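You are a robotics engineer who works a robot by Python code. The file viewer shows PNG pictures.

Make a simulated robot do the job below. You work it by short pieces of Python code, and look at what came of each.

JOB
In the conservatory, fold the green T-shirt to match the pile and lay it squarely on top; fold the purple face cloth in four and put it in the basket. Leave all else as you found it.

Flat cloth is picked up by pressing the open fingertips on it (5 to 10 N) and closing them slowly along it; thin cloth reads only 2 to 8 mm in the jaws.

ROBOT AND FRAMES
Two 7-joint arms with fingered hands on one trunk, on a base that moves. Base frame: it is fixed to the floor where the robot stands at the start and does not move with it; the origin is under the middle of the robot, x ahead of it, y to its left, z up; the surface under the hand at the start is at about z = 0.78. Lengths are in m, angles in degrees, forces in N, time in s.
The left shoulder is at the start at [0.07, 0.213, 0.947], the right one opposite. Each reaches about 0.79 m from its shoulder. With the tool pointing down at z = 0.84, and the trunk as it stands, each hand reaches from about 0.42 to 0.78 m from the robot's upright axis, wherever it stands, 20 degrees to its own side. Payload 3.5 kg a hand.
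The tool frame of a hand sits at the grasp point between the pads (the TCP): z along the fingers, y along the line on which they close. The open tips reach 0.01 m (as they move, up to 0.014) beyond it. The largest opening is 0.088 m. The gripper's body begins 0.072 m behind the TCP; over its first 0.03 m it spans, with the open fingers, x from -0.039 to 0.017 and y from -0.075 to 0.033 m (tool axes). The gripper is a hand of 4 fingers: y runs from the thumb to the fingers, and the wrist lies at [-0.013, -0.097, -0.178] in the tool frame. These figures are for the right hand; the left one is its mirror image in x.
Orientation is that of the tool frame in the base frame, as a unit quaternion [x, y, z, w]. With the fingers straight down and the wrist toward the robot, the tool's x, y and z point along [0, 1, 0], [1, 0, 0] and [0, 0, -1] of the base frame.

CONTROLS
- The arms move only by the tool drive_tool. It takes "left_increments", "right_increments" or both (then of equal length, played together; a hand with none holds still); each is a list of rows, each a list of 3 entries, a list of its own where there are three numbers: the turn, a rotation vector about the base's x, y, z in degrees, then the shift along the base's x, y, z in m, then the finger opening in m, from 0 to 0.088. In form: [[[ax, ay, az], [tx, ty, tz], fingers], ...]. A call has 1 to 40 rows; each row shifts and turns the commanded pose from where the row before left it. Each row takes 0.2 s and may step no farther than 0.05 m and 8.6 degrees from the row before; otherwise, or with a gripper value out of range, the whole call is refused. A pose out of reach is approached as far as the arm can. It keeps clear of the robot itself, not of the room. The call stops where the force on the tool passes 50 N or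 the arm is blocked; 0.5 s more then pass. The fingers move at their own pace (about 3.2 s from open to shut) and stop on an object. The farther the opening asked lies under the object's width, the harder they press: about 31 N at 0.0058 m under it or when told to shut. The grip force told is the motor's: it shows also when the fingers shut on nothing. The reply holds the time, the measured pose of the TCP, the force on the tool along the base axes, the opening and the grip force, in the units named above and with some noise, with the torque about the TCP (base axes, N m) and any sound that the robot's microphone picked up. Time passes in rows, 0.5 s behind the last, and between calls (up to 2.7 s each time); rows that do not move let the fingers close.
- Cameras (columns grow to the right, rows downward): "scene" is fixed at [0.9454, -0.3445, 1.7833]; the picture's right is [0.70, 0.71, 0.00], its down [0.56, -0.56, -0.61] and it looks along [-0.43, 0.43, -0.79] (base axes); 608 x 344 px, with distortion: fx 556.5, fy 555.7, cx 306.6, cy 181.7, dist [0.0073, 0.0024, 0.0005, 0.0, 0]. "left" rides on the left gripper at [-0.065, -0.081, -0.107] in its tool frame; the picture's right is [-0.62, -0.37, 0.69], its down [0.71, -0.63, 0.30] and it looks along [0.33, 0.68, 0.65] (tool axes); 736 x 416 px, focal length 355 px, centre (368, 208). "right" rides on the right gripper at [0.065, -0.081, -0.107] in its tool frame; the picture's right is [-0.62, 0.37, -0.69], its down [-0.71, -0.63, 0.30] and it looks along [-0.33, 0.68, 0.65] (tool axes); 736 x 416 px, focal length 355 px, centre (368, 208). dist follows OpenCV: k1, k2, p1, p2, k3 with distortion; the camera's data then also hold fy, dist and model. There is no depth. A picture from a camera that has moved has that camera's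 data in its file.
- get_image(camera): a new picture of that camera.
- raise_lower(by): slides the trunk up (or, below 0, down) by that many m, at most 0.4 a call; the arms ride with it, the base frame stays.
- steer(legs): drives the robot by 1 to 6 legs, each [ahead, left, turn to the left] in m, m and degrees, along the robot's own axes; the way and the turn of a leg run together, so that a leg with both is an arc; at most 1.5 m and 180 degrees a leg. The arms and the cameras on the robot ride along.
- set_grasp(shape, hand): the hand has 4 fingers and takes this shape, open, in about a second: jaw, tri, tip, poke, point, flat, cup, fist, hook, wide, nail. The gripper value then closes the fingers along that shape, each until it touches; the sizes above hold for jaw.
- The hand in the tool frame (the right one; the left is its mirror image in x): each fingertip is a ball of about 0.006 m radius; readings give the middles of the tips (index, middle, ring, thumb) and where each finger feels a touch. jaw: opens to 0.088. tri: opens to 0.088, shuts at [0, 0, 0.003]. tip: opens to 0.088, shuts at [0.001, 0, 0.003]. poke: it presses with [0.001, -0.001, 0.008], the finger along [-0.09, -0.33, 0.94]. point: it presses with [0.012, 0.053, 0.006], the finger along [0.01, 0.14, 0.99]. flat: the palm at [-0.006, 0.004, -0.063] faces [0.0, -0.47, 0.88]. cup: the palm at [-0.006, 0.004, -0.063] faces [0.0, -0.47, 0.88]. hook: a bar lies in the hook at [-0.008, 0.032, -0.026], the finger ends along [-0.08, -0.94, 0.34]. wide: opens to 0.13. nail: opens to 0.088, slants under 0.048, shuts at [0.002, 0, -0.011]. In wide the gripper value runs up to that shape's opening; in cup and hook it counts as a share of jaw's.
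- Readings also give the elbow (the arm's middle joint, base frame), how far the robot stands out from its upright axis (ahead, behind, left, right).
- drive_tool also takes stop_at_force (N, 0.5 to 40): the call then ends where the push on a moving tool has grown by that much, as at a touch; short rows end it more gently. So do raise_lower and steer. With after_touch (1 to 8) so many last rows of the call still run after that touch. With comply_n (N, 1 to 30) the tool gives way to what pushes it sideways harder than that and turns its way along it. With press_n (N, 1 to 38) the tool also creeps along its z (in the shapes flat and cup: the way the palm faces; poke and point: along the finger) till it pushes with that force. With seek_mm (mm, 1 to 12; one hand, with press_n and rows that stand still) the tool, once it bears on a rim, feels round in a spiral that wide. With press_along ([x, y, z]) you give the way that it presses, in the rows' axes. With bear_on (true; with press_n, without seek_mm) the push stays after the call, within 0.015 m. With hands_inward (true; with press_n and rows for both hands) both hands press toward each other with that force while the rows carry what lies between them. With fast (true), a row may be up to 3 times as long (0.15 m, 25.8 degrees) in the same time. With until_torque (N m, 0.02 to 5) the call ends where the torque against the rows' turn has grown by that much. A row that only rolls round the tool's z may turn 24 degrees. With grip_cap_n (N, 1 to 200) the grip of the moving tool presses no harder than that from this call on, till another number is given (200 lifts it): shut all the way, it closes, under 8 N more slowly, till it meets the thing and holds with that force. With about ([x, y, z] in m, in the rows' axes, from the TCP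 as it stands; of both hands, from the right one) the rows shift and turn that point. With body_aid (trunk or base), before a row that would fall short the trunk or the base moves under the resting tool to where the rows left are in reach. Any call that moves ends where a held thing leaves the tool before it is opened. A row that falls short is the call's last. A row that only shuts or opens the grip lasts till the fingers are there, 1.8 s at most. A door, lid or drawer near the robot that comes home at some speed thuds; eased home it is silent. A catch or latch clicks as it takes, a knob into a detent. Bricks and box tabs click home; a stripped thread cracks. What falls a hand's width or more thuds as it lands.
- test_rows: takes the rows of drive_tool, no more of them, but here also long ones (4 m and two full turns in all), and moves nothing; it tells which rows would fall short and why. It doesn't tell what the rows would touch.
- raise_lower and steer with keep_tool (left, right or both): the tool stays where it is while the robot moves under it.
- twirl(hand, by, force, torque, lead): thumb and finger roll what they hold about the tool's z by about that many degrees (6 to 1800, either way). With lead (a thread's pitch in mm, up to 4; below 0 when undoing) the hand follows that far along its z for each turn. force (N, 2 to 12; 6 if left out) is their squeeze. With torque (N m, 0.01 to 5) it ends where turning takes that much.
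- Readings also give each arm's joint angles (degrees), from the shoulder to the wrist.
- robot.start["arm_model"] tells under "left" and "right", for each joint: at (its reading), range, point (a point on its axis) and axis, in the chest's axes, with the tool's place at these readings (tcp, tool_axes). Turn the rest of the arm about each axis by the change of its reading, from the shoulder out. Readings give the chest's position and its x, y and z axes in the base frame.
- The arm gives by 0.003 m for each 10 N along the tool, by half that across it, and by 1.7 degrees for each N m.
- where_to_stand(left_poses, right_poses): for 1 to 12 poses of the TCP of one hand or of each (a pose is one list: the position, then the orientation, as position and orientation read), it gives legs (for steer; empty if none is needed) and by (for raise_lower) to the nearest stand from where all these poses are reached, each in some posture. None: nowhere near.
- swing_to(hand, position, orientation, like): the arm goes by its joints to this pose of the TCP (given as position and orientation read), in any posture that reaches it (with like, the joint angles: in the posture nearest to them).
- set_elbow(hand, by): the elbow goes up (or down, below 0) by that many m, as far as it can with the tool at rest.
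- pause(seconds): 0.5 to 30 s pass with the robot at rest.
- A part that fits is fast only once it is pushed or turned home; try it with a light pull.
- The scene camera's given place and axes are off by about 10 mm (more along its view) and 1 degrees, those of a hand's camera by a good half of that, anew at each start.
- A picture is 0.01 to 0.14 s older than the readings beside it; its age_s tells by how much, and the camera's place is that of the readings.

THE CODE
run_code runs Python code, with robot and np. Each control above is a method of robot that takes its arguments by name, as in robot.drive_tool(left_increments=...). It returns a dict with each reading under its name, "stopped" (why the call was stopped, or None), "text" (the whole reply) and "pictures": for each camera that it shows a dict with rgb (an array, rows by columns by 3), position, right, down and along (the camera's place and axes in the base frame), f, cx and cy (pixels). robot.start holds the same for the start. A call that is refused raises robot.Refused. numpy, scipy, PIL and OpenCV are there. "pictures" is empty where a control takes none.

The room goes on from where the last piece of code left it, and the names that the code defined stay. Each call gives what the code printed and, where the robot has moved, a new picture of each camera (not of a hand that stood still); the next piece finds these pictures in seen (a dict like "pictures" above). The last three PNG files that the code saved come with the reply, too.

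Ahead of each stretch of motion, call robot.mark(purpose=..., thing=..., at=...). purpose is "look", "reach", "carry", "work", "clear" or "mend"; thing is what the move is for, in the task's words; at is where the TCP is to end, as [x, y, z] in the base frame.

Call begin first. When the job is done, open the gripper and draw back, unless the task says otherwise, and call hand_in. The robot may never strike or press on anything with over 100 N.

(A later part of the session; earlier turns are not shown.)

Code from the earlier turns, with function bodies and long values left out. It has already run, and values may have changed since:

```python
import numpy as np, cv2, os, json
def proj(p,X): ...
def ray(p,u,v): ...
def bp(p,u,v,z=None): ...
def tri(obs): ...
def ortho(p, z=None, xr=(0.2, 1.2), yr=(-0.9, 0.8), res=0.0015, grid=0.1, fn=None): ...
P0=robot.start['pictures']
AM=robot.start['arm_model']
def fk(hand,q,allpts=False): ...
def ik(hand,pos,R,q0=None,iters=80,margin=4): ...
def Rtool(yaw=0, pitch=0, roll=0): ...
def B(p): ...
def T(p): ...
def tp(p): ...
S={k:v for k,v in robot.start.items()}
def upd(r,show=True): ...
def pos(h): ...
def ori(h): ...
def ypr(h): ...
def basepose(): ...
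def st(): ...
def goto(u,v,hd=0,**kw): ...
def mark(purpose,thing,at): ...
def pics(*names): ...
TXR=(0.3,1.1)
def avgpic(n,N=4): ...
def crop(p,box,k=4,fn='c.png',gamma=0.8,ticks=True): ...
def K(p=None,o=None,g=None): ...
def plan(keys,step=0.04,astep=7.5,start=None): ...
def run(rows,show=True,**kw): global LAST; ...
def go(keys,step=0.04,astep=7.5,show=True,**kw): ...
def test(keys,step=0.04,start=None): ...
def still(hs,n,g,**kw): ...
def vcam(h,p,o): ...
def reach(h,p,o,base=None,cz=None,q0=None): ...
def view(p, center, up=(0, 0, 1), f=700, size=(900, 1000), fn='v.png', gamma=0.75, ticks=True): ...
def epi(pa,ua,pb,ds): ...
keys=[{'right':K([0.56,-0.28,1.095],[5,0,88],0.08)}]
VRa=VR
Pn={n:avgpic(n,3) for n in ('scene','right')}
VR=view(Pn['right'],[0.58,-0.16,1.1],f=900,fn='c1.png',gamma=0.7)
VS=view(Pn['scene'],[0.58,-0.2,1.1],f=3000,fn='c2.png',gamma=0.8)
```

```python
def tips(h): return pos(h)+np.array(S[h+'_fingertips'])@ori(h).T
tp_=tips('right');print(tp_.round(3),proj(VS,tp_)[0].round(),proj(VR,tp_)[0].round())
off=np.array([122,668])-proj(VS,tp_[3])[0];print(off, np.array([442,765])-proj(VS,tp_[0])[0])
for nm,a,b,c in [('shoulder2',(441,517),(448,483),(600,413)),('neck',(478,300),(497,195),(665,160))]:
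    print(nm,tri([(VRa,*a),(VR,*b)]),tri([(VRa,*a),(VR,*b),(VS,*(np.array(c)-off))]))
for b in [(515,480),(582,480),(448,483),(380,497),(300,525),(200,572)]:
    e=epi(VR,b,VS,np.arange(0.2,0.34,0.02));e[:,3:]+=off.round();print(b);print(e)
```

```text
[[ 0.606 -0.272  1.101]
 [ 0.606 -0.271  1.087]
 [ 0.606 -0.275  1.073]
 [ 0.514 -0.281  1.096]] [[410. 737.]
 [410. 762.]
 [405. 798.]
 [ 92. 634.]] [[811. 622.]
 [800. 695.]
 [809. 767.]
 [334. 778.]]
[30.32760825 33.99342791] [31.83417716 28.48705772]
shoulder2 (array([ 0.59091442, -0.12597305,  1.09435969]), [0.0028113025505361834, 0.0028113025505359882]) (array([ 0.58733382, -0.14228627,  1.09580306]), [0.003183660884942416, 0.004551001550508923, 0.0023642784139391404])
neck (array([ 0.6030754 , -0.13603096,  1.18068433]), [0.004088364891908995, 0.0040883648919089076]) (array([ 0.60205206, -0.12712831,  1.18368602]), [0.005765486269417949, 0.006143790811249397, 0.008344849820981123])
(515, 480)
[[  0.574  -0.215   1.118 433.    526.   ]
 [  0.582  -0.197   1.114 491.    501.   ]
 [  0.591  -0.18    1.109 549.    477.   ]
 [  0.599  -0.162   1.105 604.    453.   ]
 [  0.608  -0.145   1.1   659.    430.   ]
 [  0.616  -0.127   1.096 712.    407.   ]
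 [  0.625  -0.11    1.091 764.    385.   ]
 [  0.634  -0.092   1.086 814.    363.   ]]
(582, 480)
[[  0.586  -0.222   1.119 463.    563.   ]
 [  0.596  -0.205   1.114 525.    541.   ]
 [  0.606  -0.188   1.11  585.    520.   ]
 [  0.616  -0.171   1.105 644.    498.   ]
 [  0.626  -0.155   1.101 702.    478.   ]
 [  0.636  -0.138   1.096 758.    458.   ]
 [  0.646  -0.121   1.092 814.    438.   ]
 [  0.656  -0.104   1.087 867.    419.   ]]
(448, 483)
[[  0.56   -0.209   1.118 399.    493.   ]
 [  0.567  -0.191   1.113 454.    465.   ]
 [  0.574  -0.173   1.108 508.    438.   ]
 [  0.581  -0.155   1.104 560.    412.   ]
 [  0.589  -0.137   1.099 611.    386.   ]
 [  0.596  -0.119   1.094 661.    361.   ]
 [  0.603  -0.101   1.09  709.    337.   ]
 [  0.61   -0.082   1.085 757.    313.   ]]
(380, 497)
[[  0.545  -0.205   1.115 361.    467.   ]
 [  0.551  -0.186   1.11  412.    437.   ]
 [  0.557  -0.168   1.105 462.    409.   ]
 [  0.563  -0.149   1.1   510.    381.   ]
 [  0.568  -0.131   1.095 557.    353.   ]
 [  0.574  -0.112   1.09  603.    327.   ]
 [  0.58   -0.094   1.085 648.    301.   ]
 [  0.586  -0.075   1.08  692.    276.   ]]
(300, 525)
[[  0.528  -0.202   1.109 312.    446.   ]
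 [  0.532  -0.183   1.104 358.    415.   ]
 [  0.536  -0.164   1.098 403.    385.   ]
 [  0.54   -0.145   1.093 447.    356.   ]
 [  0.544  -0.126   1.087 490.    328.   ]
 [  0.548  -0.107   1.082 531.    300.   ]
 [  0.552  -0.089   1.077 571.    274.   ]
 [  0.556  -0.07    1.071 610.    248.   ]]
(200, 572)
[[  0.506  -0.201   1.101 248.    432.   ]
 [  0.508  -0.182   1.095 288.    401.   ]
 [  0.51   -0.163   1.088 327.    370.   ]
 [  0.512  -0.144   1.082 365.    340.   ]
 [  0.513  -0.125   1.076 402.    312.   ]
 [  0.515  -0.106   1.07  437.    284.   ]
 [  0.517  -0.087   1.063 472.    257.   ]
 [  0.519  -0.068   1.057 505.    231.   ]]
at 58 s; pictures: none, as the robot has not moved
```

```python
for nm,a,c in [('seam end',(556,785),(652,750)),('left',(528,787),(620,738)),('right',(585,780),(775,660)),('x',(432,830),(555,645)),('cuff',(325,890),(383,688))]:
    X,e=tri([(VRa,*a),(VS,*(np.array(c)-off))]);print(nm,X.round(3),np.round(e,4),proj(VR,X)[0].round())
for b in [(556,775),(626,770),(595,775),(540,650),(608,650)]:
    e=epi(VR,b,VS,np.arange(0.24,0.36,0.02));e[:,3:]+=off.round();print(b);print(np.c_[e,proj(VRa,e[:,:3])[0].round()])
```

```text
seam end [ 0.626 -0.181  0.996] [0.0044 0.0044] [612. 825.]
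left [ 0.615 -0.182  0.996] [0.0044 0.0044] [583. 834.]
right [ 0.647 -0.13   0.987] [0.0004 0.0004] [587. 760.]
x [ 0.581 -0.152  0.976] [0. 0.] [444. 861.]
cuff [ 0.539 -0.188  0.968] [0.0005 0.0005] [349. 999.]
(556, 775)
[[  0.589  -0.211   1.039 488.    691.    483.    688.   ]
 [  0.597  -0.196   1.029 537.    682.    497.    709.   ]
 [  0.605  -0.181   1.019 584.    674.    511.    729.   ]
 [  0.614  -0.166   1.008 630.    666.    526.    750.   ]
 [  0.622  -0.151   0.998 675.    658.    537.    767.   ]
 [  0.63   -0.136   0.988 718.    651.    548.    782.   ]]
(626, 770)
[[  0.604  -0.219   1.042 523.    729.    534.    681.   ]
 [  0.614  -0.205   1.032 575.    723.    553.    703.   ]
 [  0.623  -0.19    1.021 625.    717.    567.    726.   ]
 [  0.633  -0.176   1.011 674.    712.    584.    745.   ]
 [  0.643  -0.162   1.001 721.    706.    599.    763.   ]
 [  0.652  -0.148   0.991 767.    701.    611.    780.   ]]
(595, 775)
[[  0.597  -0.216   1.04  507.    714.    510.    686.   ]
 [  0.606  -0.201   1.03  557.    707.    527.    708.   ]
 [  0.615  -0.186   1.019 606.    700.    542.    731.   ]
 [  0.624  -0.172   1.009 654.    693.    557.    750.   ]
 [  0.634  -0.157   0.999 700.    687.    572.    766.   ]
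 [  0.643  -0.143   0.988 745.    681.    585.    785.   ]]
(540, 650)
[[  0.591  -0.196   1.067 521.    604.    480.    597.   ]
 [  0.6    -0.18    1.059 573.    589.    496.    615.   ]
 [  0.608  -0.164   1.051 623.    575.    509.    632.   ]
 [  0.617  -0.147   1.043 673.    562.    522.    647.   ]
 [  0.625  -0.131   1.035 720.    548.    533.    662.   ]
 [  0.634  -0.115   1.027 767.    535.    545.    675.   ]]
(608, 650)
[[  0.606  -0.204   1.068 555.    646.    529.    596.   ]
 [  0.616  -0.189   1.06  610.    634.    547.    615.   ]
 [  0.626  -0.173   1.052 664.    623.    563.    631.   ]
 [  0.636  -0.158   1.044 716.    611.    578.    647.   ]
 [  0.646  -0.143   1.036 767.    601.    593.    662.   ]
 [  0.656  -0.127   1.028 816.    590.    605.    676.   ]]
at 58 s; pictures: none, as the robot has not moved
```

```python
keys=[{'right':K([0.603,-0.245,1.026],[-15,0,90],0.048),'n':5},{'right':K([0.628,-0.156,1.022]),'n':5}]
test(keys)
mark('reach','green T-shirt',[0.628,-0.156,1.022])
go(keys)
Pn={n:avgpic(n,2) for n in ('scene','right')}
crop(Pn['right'],(160,120,520,416),3,'c1.png',gamma=0.6)
VS=view(Pn['scene'],[0.6,-0.2,1.03],f=3000,fn='c2.png',gamma=0.8)
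```

```text
10 rows: every row is in reach
right fingertips at the last pose, as now bent (base frame): [[0.691, 0.043, 1.027], [0.691, 0.044, 1.013], [0.691, 0.04, 0.999], [0.598, 0.038, 1.022]]
t 60.9 stopped None base [ 0.065 -0.223  0.5  ] chest z 1.1522
  left [ 0.5813 -0.1293  1.3696] ypr [-85.1  30.    0.2] F [ 1.  -0.2 -0.9] gap 0.0 grip 30.8 q [135, 27, 58, 48, -32, -79, -32]
  right [ 0.6279 -0.1564  1.0218] ypr [-14.9  -0.2  90. ] F [-0.6 -0.3  0.8] gap 0.0476 grip 0.0 q [76, 32, 74, 105, -31, 32, -21]
at 61 s; pictures: scene, right, c1.png, c2.png
```

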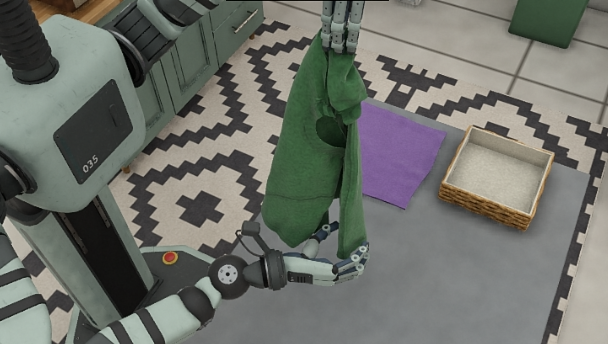

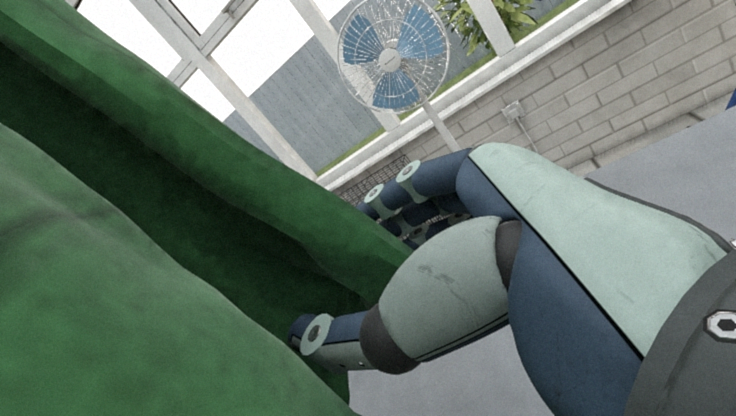

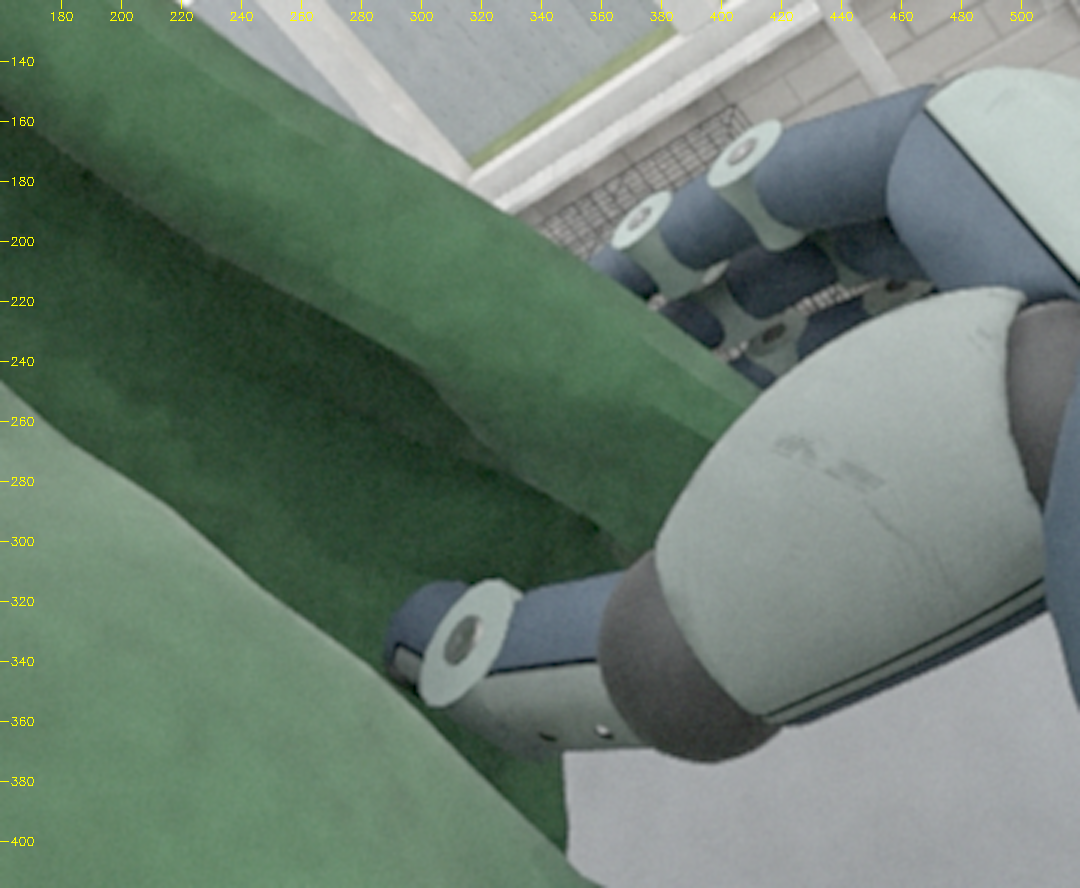

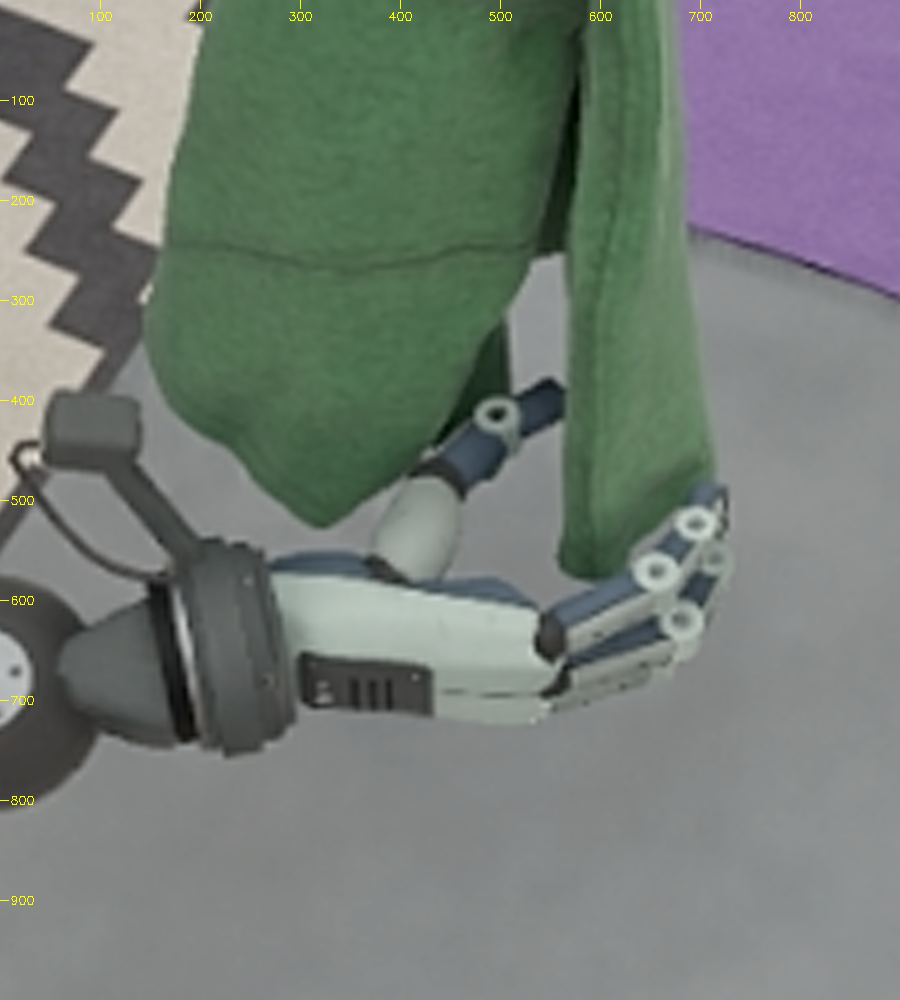

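```python
still(['right'],2,0.0)
keys=[{'left':K([0.56,-0.03,1.34],[-45,30,0]),'right':K([0.58,-0.29,1.14],[-5,12,45])},
      {'left':K([0.52,-0.02,1.30],[-5,30,0]),'right':K([0.52,-0.372,1.30],[5,30,0])}]
test(keys)
mark('work','green T-shirt',[0.52,-0.372,1.30])
go(keys,step=0.035,astep=7)
```

```text
t 63.7 stopped None base [ 0.065 -0.223  0.5  ] chest z 1.1522
  left [ 0.5813 -0.1294  1.3695] ypr [-85.1  30.    0.2] F [ 0.9 -0.4 -1. ] gap 0.0 grip 30.4 q [135, 27, 58, 48, -32, -79, -32]
  right [ 0.6278 -0.1564  1.0219] ypr [-14.9  -0.2  90. ] F [-0.7 -0.4  0.8] gap 0.0 grip 30.7 q [76, 32, 74, 105, -31, 32, -21]
14 rows: every row is in reach
left fingertips at the last pose, as now bent (base frame): [[0.505, 0.13, 1.298], [0.502, 0.145, 1.298], [0.496, 0.158, 1.299], [0.497, 0.137, 1.296]]
right fingertips at the last pose, as now bent (base frame): [[0.608, -0.193, 1.299], [0.614, -0.208, 1.297], [0.616, -0.221, 1.299], [0.603, -0.202, 1.294]]
t 68.1 stopped None base [ 0.065 -0.223  0.5  ] chest z 1.1515
  left [ 0.5184 -0.0214  1.3009] ypr [-4.7 29.7  0.2] F [ 0.4 -1.1  0.7] gap 0.0 grip 30.7 q [166, 49, 71, 118, 73, -2, -24]
  right [ 0.5189 -0.3723  1.3   ] ypr [ 5.1 30.   0.3] F [ 0.2  0.6 -0.4] gap 0.0 grip 31.4 q [159, 43, 81, 118, 79, 1, -17]
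at 68 s; pictures: scene, right, left
```

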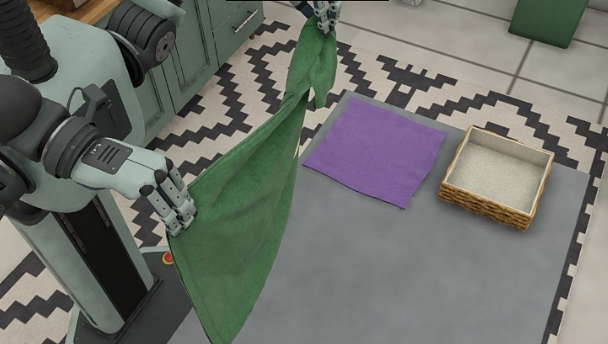

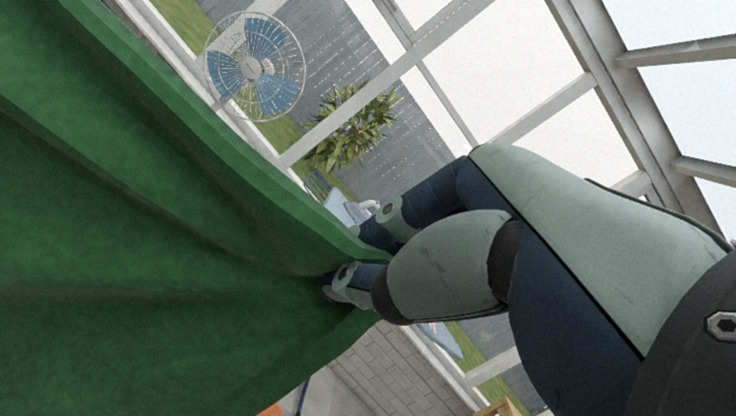

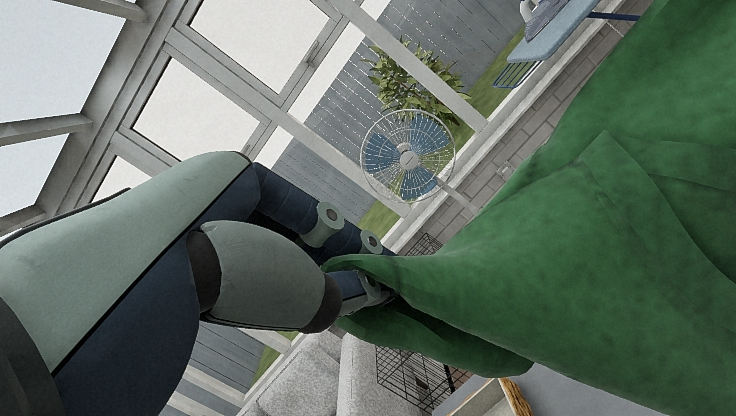

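```python
Pn={n:avgpic(n,4) for n in ('scene','right','left')}
crop(Pn['scene'],(240,0,380,200),6,'c1.png',gamma=0.8)
crop(Pn['left'],(300,0,736,416),2,'c2.png',gamma=0.5)
crop(Pn['scene'],(130,0,380,344),3,'c3.png',gamma=0.8)
```

```text
at 72 s; pictures: c1.png, c2.png, c3.png
```

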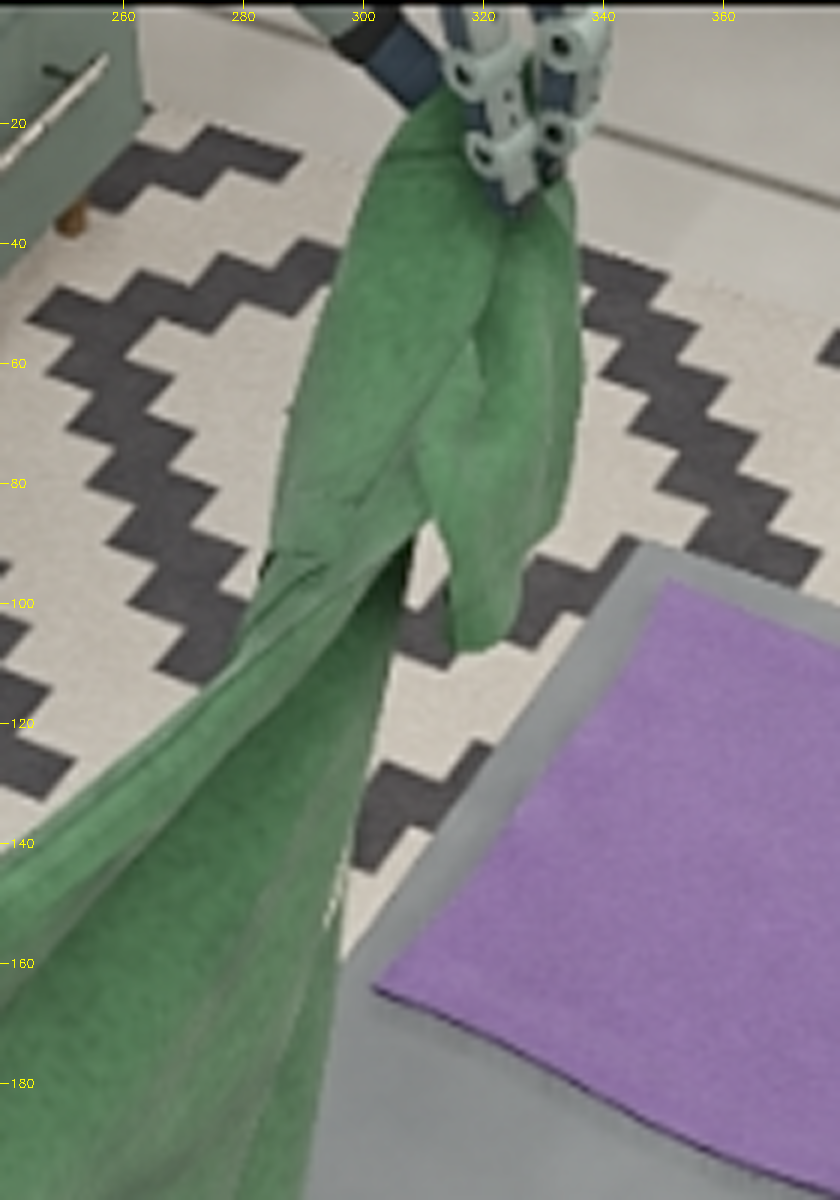

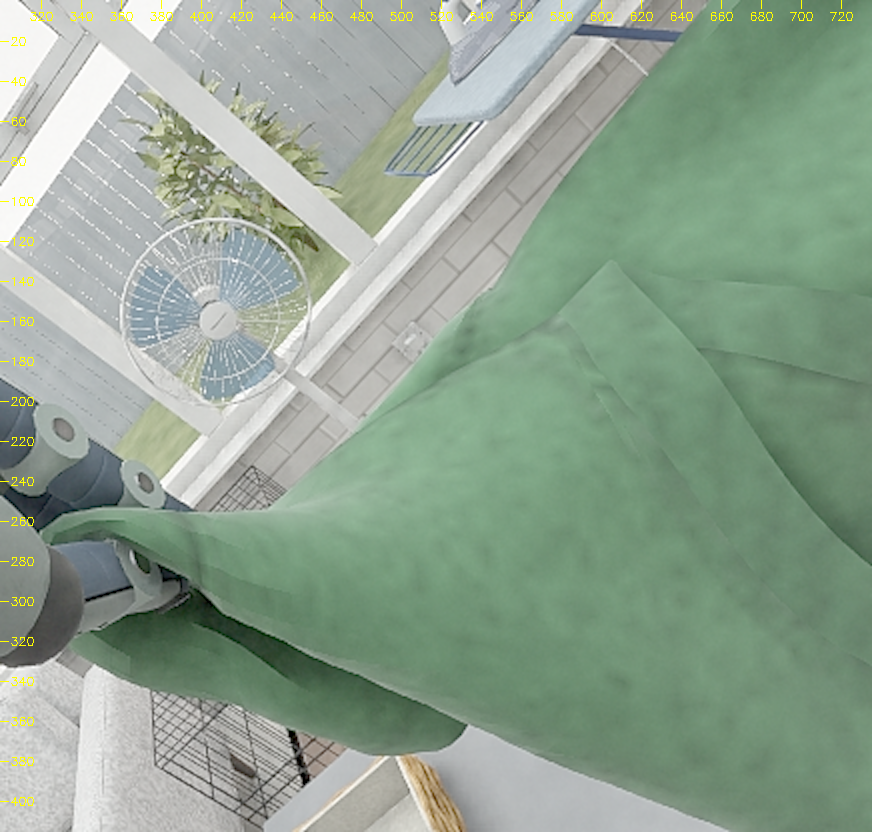

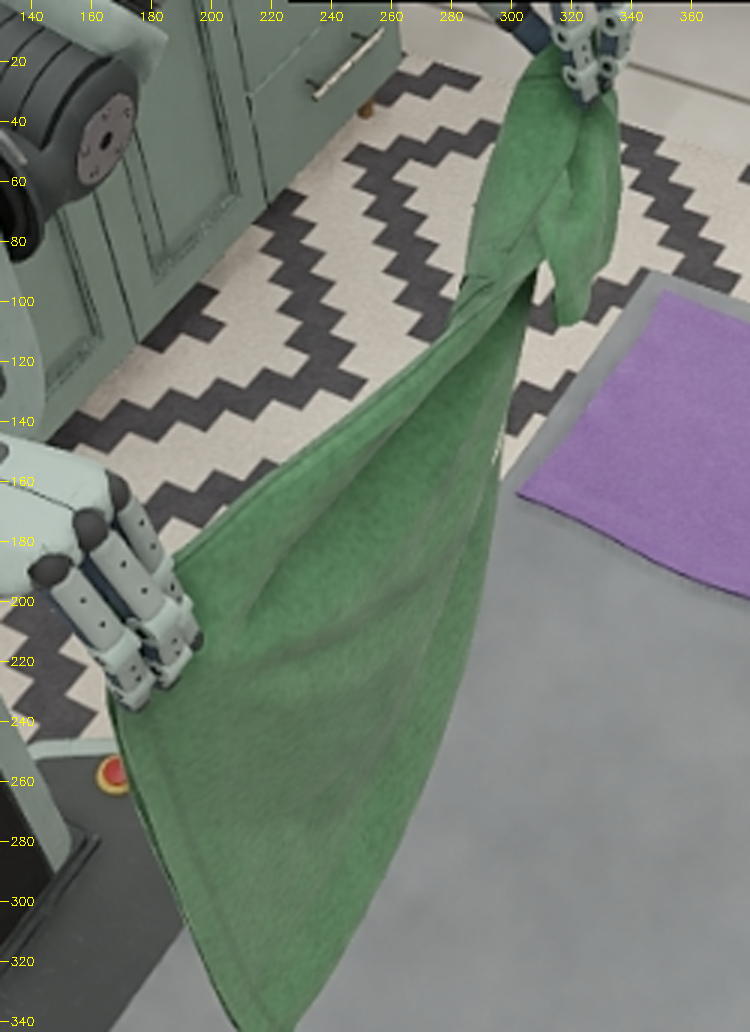

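```python
sc=Pn['scene']
def bpu(p,u,v,U): 
    d=ray(p,u,v); return p['position']+d*(U-p['position'][0])/d[0]
print(proj(sc,tips('left'))[0].round(),proj(sc,tips('right'))[0].round())
o2=np.array([5.5,5.8])
pts=[bpu(sc,*(np.array(a)-o2),0.52) for a in [(190,200),(230,157),(278,110),(300,70),(316,28),(220,344),(285,220),(298,150)]]
print(np.round(pts,3)); print(sum(np.linalg.norm(pts[i+1]-pts[i]) for i in range(4)))
lp=Pn['left']
for a in [(606,130),(545,145),(532,363)]:
    print(a);e=epi(lp,a,sc,np.arange(0.14,0.3,0.02));e[:,3:]+=o2.round();print(e)
print(LAST['text'])
```

```text
[[326.  26.]
 [329.  21.]
 [334.  14.]
 [325.  23.]] [[184. 201.]
 [176. 213.]
 [167. 220.]
 [175. 206.]]
[[ 0.52  -0.361  1.304]
 [ 0.52  -0.285  1.295]
 [ 0.52  -0.176  1.276]
 [ 0.52  -0.116  1.297]
 [ 0.52  -0.071  1.334]
 [ 0.52  -0.385  0.958]
 [ 0.52  -0.177  1.026]
 [ 0.52  -0.128  1.15 ]]
0.3093012380820524
(606, 130)
[[  0.504  -0.114   1.281 291.     75.   ]
 [  0.52   -0.119   1.271 300.     87.   ]
 [  0.536  -0.125   1.261 308.     99.   ]
 [  0.553  -0.13    1.251 317.    110.   ]
 [  0.569  -0.135   1.24  326.    122.   ]
 [  0.585  -0.141   1.23  335.    134.   ]
 [  0.602  -0.146   1.22  344.    146.   ]
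 [  0.618  -0.152   1.209 352.    158.   ]]
(545, 145)
[[  0.512  -0.1     1.289 301.     66.   ]
 [  0.529  -0.103   1.28  311.     77.   ]
 [  0.547  -0.107   1.271 321.     87.   ]
 [  0.564  -0.11    1.262 332.     98.   ]
 [  0.582  -0.113   1.253 342.    109.   ]
 [  0.599  -0.117   1.243 352.    119.   ]
 [  0.617  -0.12    1.234 363.    130.   ]
 [  0.634  -0.124   1.225 373.    141.   ]]
(532, 363)
[[  0.482  -0.042   1.254 302.     56.   ]
 [  0.495  -0.037   1.239 312.     64.   ]
 [  0.508  -0.032   1.225 321.     72.   ]
 [  0.521  -0.028   1.211 330.     80.   ]
 [  0.535  -0.023   1.197 339.     88.   ]
 [  0.548  -0.018   1.183 347.     96.   ]
 [  0.561  -0.013   1.168 356.    103.   ]
 [  0.574  -0.008   1.154 364.    110.   ]]
t: 68.1
left_position: [0.5011, 0.1346, 1.3009]
left_orientation: [0.603, 0.755, 0.201, 0.159]
left_force: [0.7, -0.9, 0.7]
left_torque: [0.01, 0.18, 0.01]
left_finger_gap: 0.0
left_finger_force: 30.7
left_shape: jaw
left_fingertips: [[-0.006, 0.0025, 0.0027], [0.0087, -0.0006, 0.0031], [0.0228, -0.0012, 0.0008], [0.0019, -0.0045, 0.002]]
left_joint angles: [166.0, 49.4, 71.3, 118.4, 72.6, -1.6, -24.0]
left_elbow: [0.12, 0.2452, 1.3498]
right_position: [0.6065, -0.2001, 1.3]
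right_orientation: [0.536, 0.804, 0.217, 0.142]
right_force: [0.0, 0.6, -0.4]
right_torque: [0.01, 0.02, -0.01]
right_finger_gap: 0.0
right_finger_force: 31.4
right_shape: jaw
right_fingertips: [[0.0054, 0.0018, 0.0028], [-0.0098, 0.0007, 0.0042], [-0.0231, -0.0005, 0.0007], [-0.0008, -0.0069, 0.0031]]
right_joint angles: [159.1, 42.9, 81.3, 118.4, 78.6, 1.0, -16.6]
right_elbow: [0.3959, -0.519, 1.3641]
left joints allow a turn about the tool's z of: [230.0, -30.0]
right joints allow a turn about the tool's z of: [30.0, -230.0]
trunk travel left (down, up): [-0.709, 0.131]
robot x, y, heading: [0.1283, -0.193, 17.9]
stands out: [0.48, 0.26, 0.49, 0.46]
chest position: [0.1268, -0.1929, 1.1515]
chest axes: [[0.9518, 0.3069, -0.0019], [-0.3069, 0.9518, -0.0001], [0.0018, 0.0007, 1.0]]
at 72 s; pictures: none, as the robot has not moved
```

```python
keys=[{'left':K([0.52,-0.008,1.30],[-85,70,0]),'right':K([0.52,-0.374,1.30],[5,30,0])}]
test(keys)
mark('work','green T-shirt',[0.52,-0.008,1.30])
go(keys,step=0.035,astep=7.5)
```

```text
12 rows: every row is in reach
left fingertips at the last pose, as now bent (base frame): [[0.495, 0.143, 1.3], [0.508, 0.149, 1.298], [0.52, 0.157, 1.298], [0.501, 0.149, 1.295]]
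right fingertips at the last pose, as now bent (base frame): [[0.609, -0.194, 1.299], [0.615, -0.209, 1.297], [0.617, -0.222, 1.299], [0.605, -0.202, 1.295]]
t 78.7 stopped None base [ 0.065 -0.223  0.5  ] chest z 1.1513
  left [ 0.5212 -0.0078  1.2988] ypr [-85.3  69.9   0.1] F [ 1.2 -3.  -0.2] gap 0.0 grip 31.1 q [108, 70, 80, 90, -38, -57, -47]
  right [ 0.5209 -0.3734  1.2995] ypr [ 5.  30.  -0.1] F [-0.   1.3 -0.3] gap 0.0 grip 31.2 q [159, 43, 81, 118, 79, 1, -17]
at 79 s; pictures: scene, left
```

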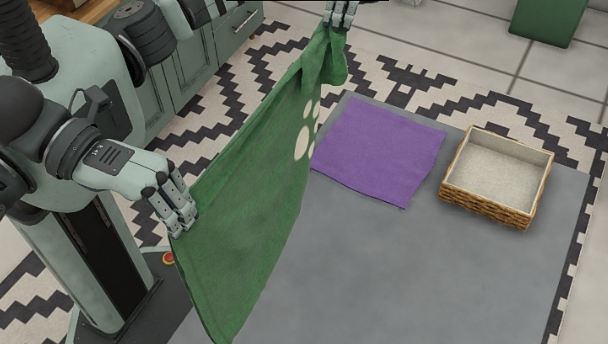

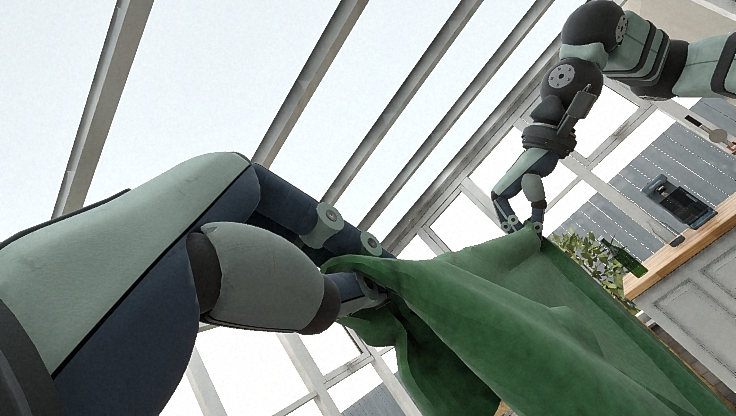

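```python
Pn={n:avgpic(n,3) for n in ('scene','right','left')}
crop(Pn['scene'],(220,0,400,260),4,'c1.png',gamma=0.8)
crop(Pn['left'],(300,150,736,416),3,'c2.png',gamma=0.5)
crop(Pn['right'],(0,0,436,416),2,'c3.png',gamma=0.5)
sc=Pn['scene']
print(np.round([bpu(sc,*(np.array(a)-o2),0.52) for a in [(302,143),(312,110),(322,100),(310,170),(298,215),(228,344)]],3))
```

```text
[[ 0.52  -0.115  1.153]
 [ 0.52  -0.082  1.194]
 [ 0.52  -0.049  1.187]
 [ 0.52  -0.089  1.06 ]
 [ 0.52  -0.134  0.985]
 [ 0.52  -0.37   0.924]]
at 80 s; pictures: c1.png, c2.png, c3.png
```

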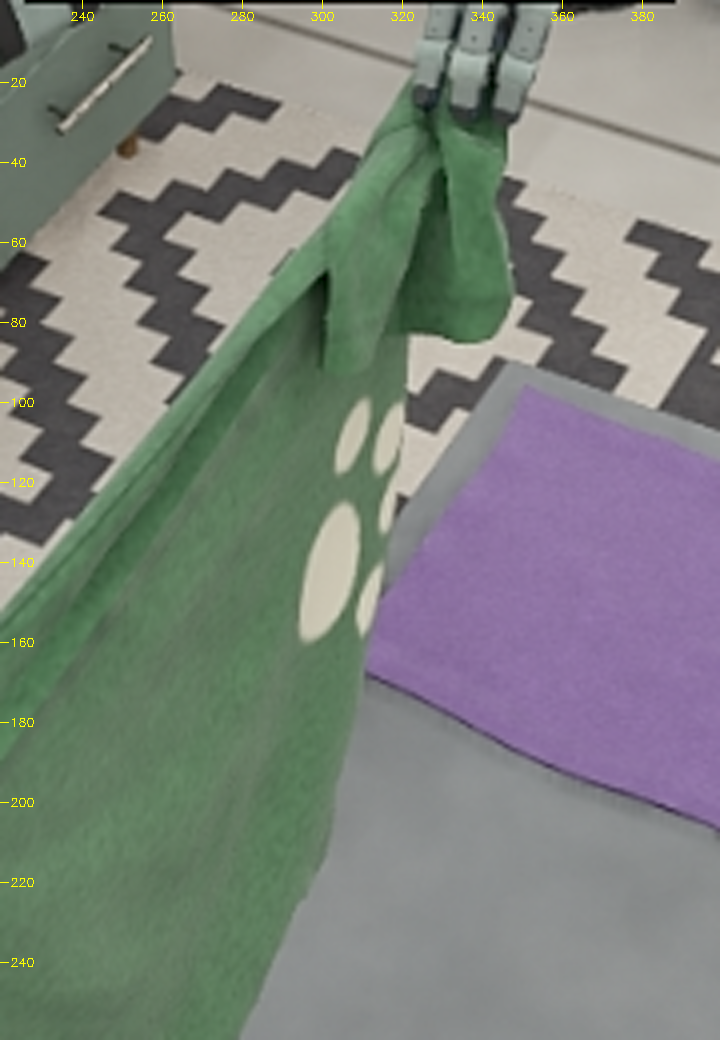

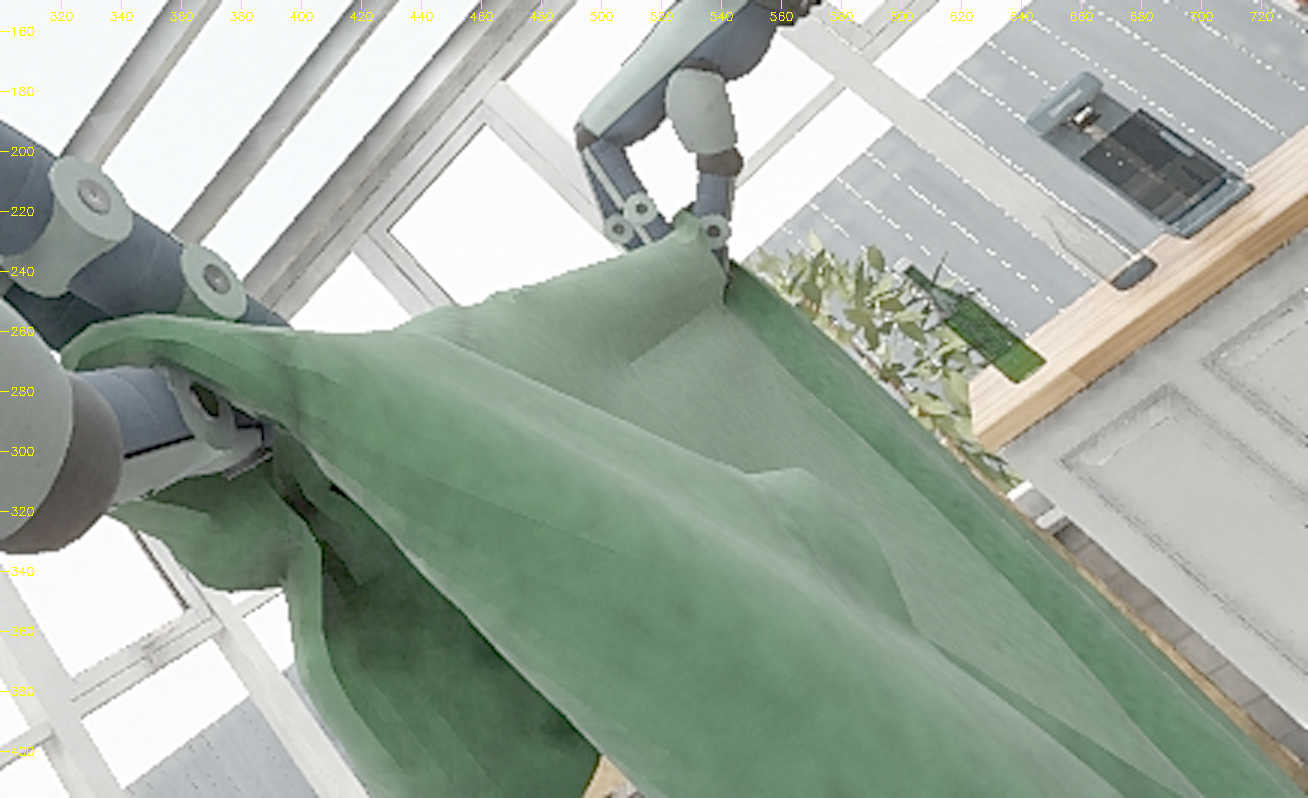

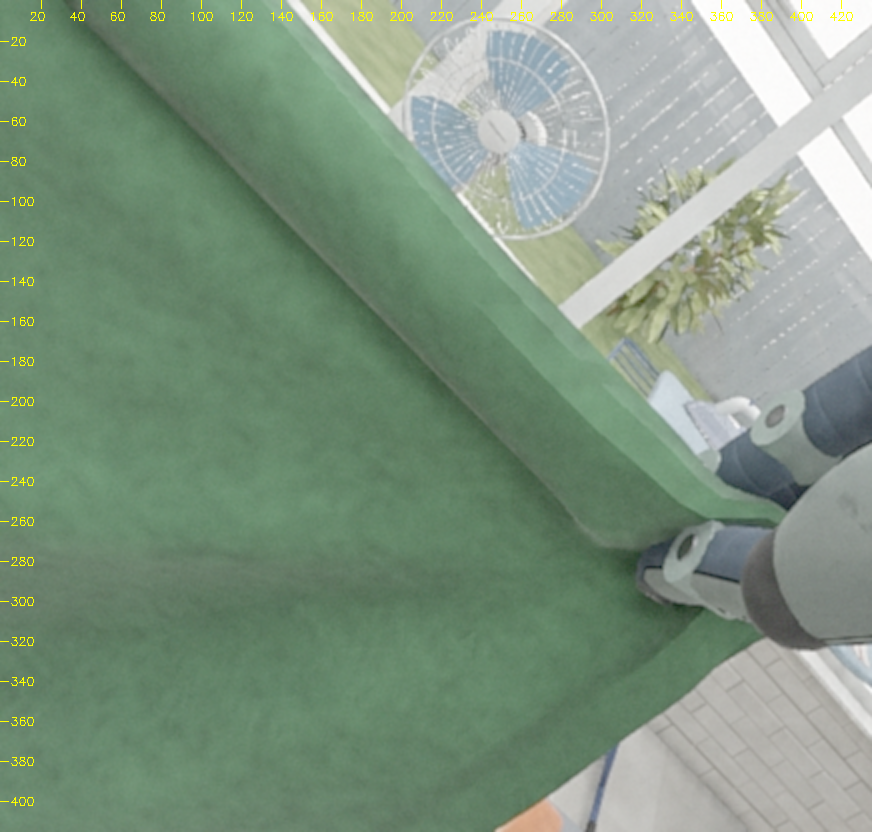

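```python
def inchest(p,st_):
    A=np.array(st_['chest axes']); c=np.array(st_['chest position']); q=dict(p)
    q['position']=A@(p['position']-c)
    for k in ('right','down','along'): q[k]=A@p[k]
    return q
sb=robot.get_image(camera='scene')['pictures']['scene']
Ca=inchest(P0['scene'],robot.start); Cb=inchest(sb,S)
for nm,a,b in [('panel top left',(179,92),(106,79)),('panel low left',(188,129),(132,129))]:
    print(nm,tri([(Ca,*a),(Cb,*b)]))
for a in [(200,139),(170,172)]:
    d=ray(Ca,*a); print(a,[ (Ca['position']+d*(x-Ca['position'][0])/d[0]).round(3) for x in (0.13,0.15,0.17)])
for a in [(153,281),(123,311)]:
    d=ray(Cb,*a); print('col',a,[ (Cb['position']+d*(z-1.1515-Cb['position'][2])/d[2]).round(3) for z in (0.2,0.25,0.3)])
for base,cz in [((0.2,-0.22,0),1.15),((0.2,-0.22,0),1.08)]:
  for h,p,o in [('left',[0.86,-0.045,0.81],[-60,40,0]),('left',[0.86,-0.045,0.80],[-50,30,0]),('right',[0.86,-0.41,0.795],[0,20,0]),('left',[0.96,-0.1,0.785],[0,15,0]),('left',[0.45,-0.1,0.785],[0,0,0])]:
    q,e=reach(h,p,o,base=np.array(base),cz=cz,q0=AM[h]['at']);print(cz,h,p,o,round(e,4),q.round())
```

```text
panel top left (array([ 0.06757279,  0.11042284, -0.0521266 ]), [0.004328242994331701, 0.004328242994331717])
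panel low left (array([ 0.1126323 ,  0.08845971, -0.13331825]), [0.0019382324919727184, 0.0019382324919726135])
(200, 139) [array([ 0.13 ,  0.104, -0.164]), array([ 0.15 ,  0.093, -0.139]), array([ 0.17 ,  0.082, -0.115])]
(170, 172) [array([ 0.13 ,  0.006, -0.205]), array([ 0.15 , -0.003, -0.179]), array([ 0.17 , -0.011, -0.153])]
col (153, 281) [array([-0.073,  0.112, -0.951]), array([-0.047,  0.096, -0.902]), array([-0.022,  0.08 , -0.851])]
col (123, 311) [array([-0.092, -0.012, -0.952]), array([-0.066, -0.024, -0.902]), array([-0.04 , -0.036, -0.851])]
1.15 left [0.86, -0.045, 0.81] [-60, 40, 0] 0.0002 [ 61.  20.  81.  14. -23. -62. -92.]
1.15 left [0.86, -0.045, 0.8] [-50, 30, 0] 0.0 [ 75.  32.  55.  49. -24. -28. -83.]
1.15 right [0.86, -0.41, 0.795] [0, 20, 0] 0.0003 [ 94.  26.  40.  79.   9.  35. -41.]
1.15 left [0.96, -0.1, 0.785] [0, 15, 0] 0.0075 [ 78. -12. -23.  20.  -0.  -8.  25.]
1.15 left [0.45, -0.1, 0.785] [0, 0, 0] 0.0407 [ 96. -19.  35. 140.  80.  48.  76.]
1.08 left [0.86, -0.045, 0.81] [-60, 40, 0] 0.0003 [ 76.  35.  64.  45. -30. -44. -82.]
1.08 left [0.86, -0.045, 0.8] [-50, 30, 0] 0.0002 [ 87.  39.  54.  64. -16. -24. -84.]
1.08 right [0.86, -0.41, 0.795] [0, 20, 0] 0.0002 [104.  29.  43.  87.  18.  34. -38.]
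1.08 left [0.96, -0.1, 0.785] [0, 15, 0] 0.0003 [ 89.   1.  46.  32.  25.   4. -38.]
1.08 left [0.45, -0.1, 0.785] [0, 0, 0] 0.0764 [110. -19.  54. 140.  80.  19.  68.]
at 80 s; pictures: none, as the robot has not moved
```

```python
mark('work','green T-shirt',[0.47,-0.41,0.87])
goto(-0.09,-0.222,0)
dv=0.366
keys=[{'left':K([0.385,-0.03,1.05],[-72,55,0]),'right':K([0.385,-0.03-dv,1.05],[3,20,0])},
      {'left':K([0.48,-0.044,0.865],[-62,42,0]),'right':K([0.48,-0.044-dv,0.855],[0,15,0])}]
test(keys)
```

```text
t 81.7 stopped None base [-0.091 -0.222  0.1  ] chest z 1.1513
  left [ 0.3683 -0.0107  1.2992] ypr [-85.3  70.2  -0.2] F [ 1.4 -3.1 -0.1] gap 0.0 grip 31.6 q [108, 70, 80, 90, -38, -57, -47]
  right [ 0.3651 -0.377   1.2999] ypr [ 4.5 30.1 -0.1] F [-0.2  2.1  0.2] gap 0.0 grip 31.3 q [159, 43, 81, 118, 78, 1, -17]
13 rows: every row is in reach
left fingertips at the last pose, as now bent (base frame): [[0.469, 0.095, 0.864], [0.481, 0.103, 0.863], [0.487, 0.117, 0.864], [0.473, 0.105, 0.861]]
right fingertips at the last pose, as now bent (base frame): [[0.581, -0.241, 0.852], [0.585, -0.257, 0.852], [0.586, -0.27, 0.854], [0.575, -0.25, 0.851]]
at 82 s; pictures: scene, right, left
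```

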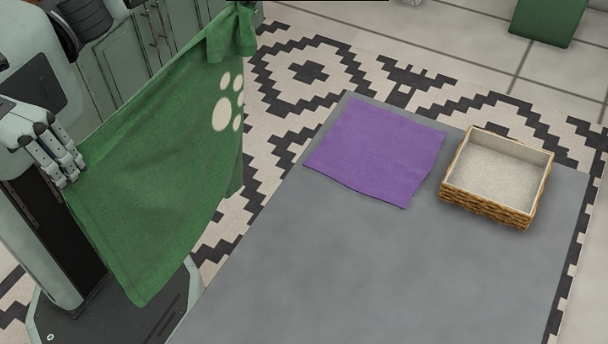

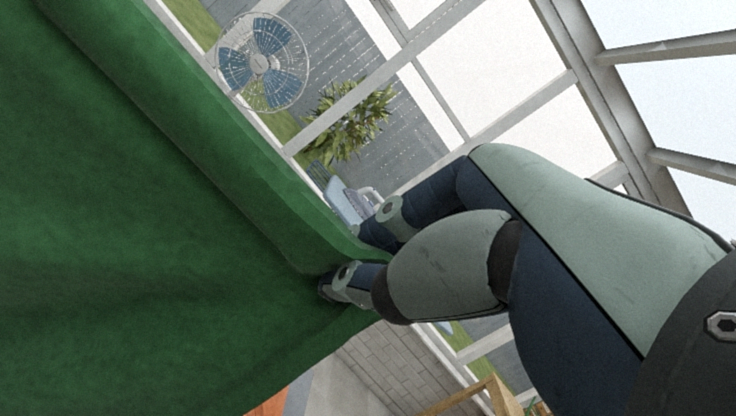

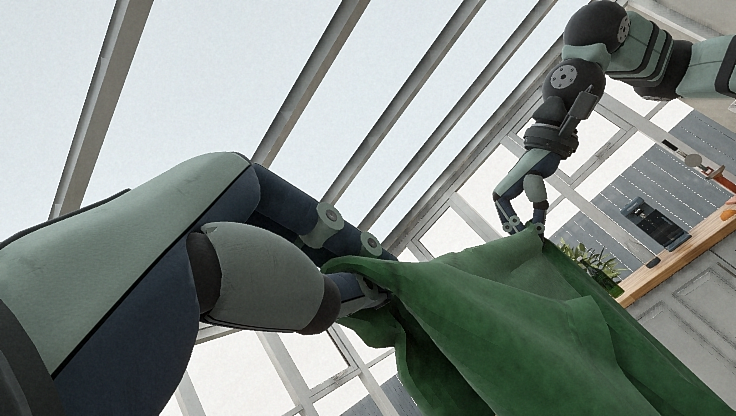

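```python
keys=[{'left':K([0.372,-0.03,1.10],[-75,58,0]),'right':K([0.372,-0.03-dv,1.10],[3,22,0])},
      {'left':K([0.49,-0.044,0.87],[-60,42,0]),'right':K([0.49,-0.044-dv,0.86],[0,15,0])}]
mark('work','green T-shirt',[0.86,-0.41,0.80])
go(keys,step=0.04)
goto(0.06,-0.222,0)
```

```text
t 85.6 stopped None base [-0.091 -0.222  0.1  ] chest z 1.1514
  left [ 0.4907 -0.0449  0.8689] ypr [-60.2  42.1   0. ] F [ 0.8 -2.1  0.5] gap 0.0 grip 31.2 q [80, 50, 56, 75, -32, -32, -93]
  right [ 0.4901 -0.41    0.8601] ypr [-0.  15.1  0.1] F [0.  0.8 0. ] gap 0.0 grip 30.9 q [103, 40, 50, 106, 28, 43, -38]
t 87.9 stopped None base [ 0.058 -0.222 -0.1  ] chest z 1.1515
  left [ 0.6423 -0.0462  0.8691] ypr [-60.2  42.1   0. ] F [ 1.  -2.1  0.6] gap 0.0 grip 31.8 q [80, 50, 56, 75, -32, -32, -93]
  right [ 0.6408 -0.4114  0.8597] ypr [-0.2 15.1  0.1] F [0.3 1.  0.1] gap 0.0 grip 31.0 q [103, 40, 50, 106, 28, 43, -38]
at 88 s; pictures: scene, right, left
```

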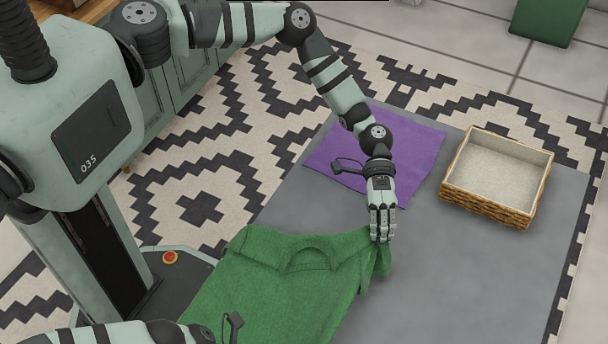

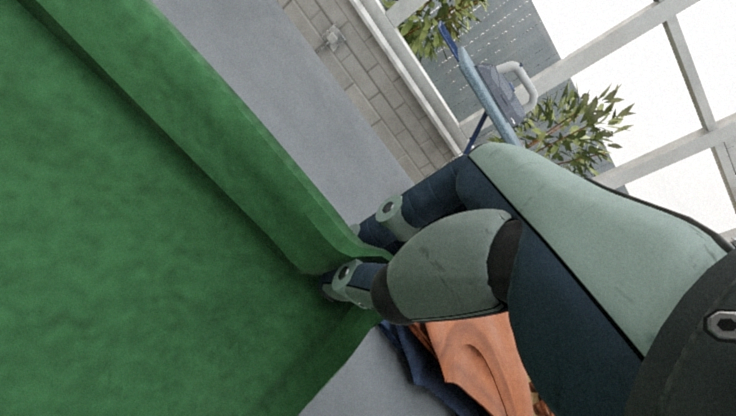

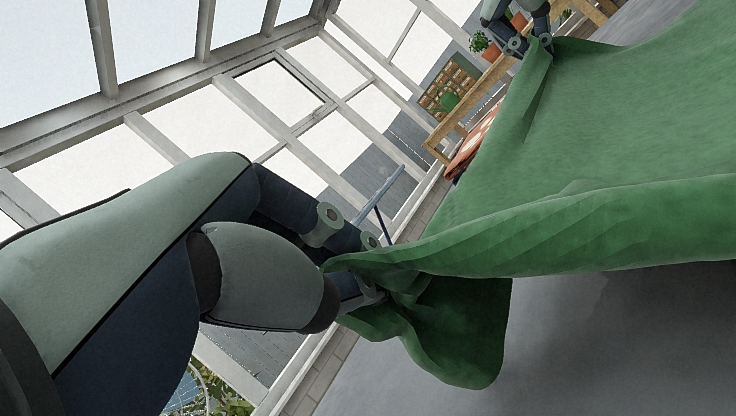

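```python
goto(0.21,-0.222,0)
keys=[{'left':K([0.875,-0.04,0.805],[-45,28,0]),'right':K([0.875,-0.04-dv,0.797],[0,12,0])}]
test(keys)
go(keys,step=0.02)
Pn={n:avgpic(n,2) for n in ('scene',)}
_=ortho(Pn['scene'],xr=TXR,yr=(-0.55,0.25),res=0.001,fn='c1.png')
```

```text
t 90.3 stopped None base [ 0.208 -0.221  0.1  ] chest z 1.1515
  left [ 0.7939 -0.044   0.8693] ypr [-60.   42.1  -0. ] F [ 1.1 -2.   0.5] gap 0.0 grip 31.0 q [80, 50, 56, 75, -32, -32, -93]
  right [ 0.7939 -0.4093  0.8595] ypr [ 0.1 15.1  0.1] F [0.3 0.4 0.4] gap 0.0 grip 31.2 q [103, 40, 50, 106, 28, 43, -38]
3 rows: every row is in reach
left fingertips at the last pose, as now bent (base frame): [[0.845, 0.217, 0.804], [0.854, 0.229, 0.803], [0.856, 0.244, 0.804], [0.846, 0.228, 0.804]]
right fingertips at the last pose, as now bent (base frame): [[0.957, -0.119, 0.794], [0.961, -0.134, 0.794], [0.962, -0.148, 0.797], [0.951, -0.127, 0.794]]
t 92.8 stopped None base [ 0.208 -0.221  0.1  ] chest z 1.1515
  left [ 0.8744 -0.0396  0.8055] ypr [-45.1  28.    0.3] F [ 0.5 -1.7  0.8] gap 0.0 grip 30.8 q [78, 36, 55, 57, -19, -19, -85]
  right [ 0.8754 -0.4048  0.7986] ypr [-0.1 12.   0.1] F [-0.3  1.   2.8] gap 0.0 grip 30.9 q [92, 26, 50, 75, 20, 27, -42]
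at 93 s; pictures: scene, right, left, c1.png
```

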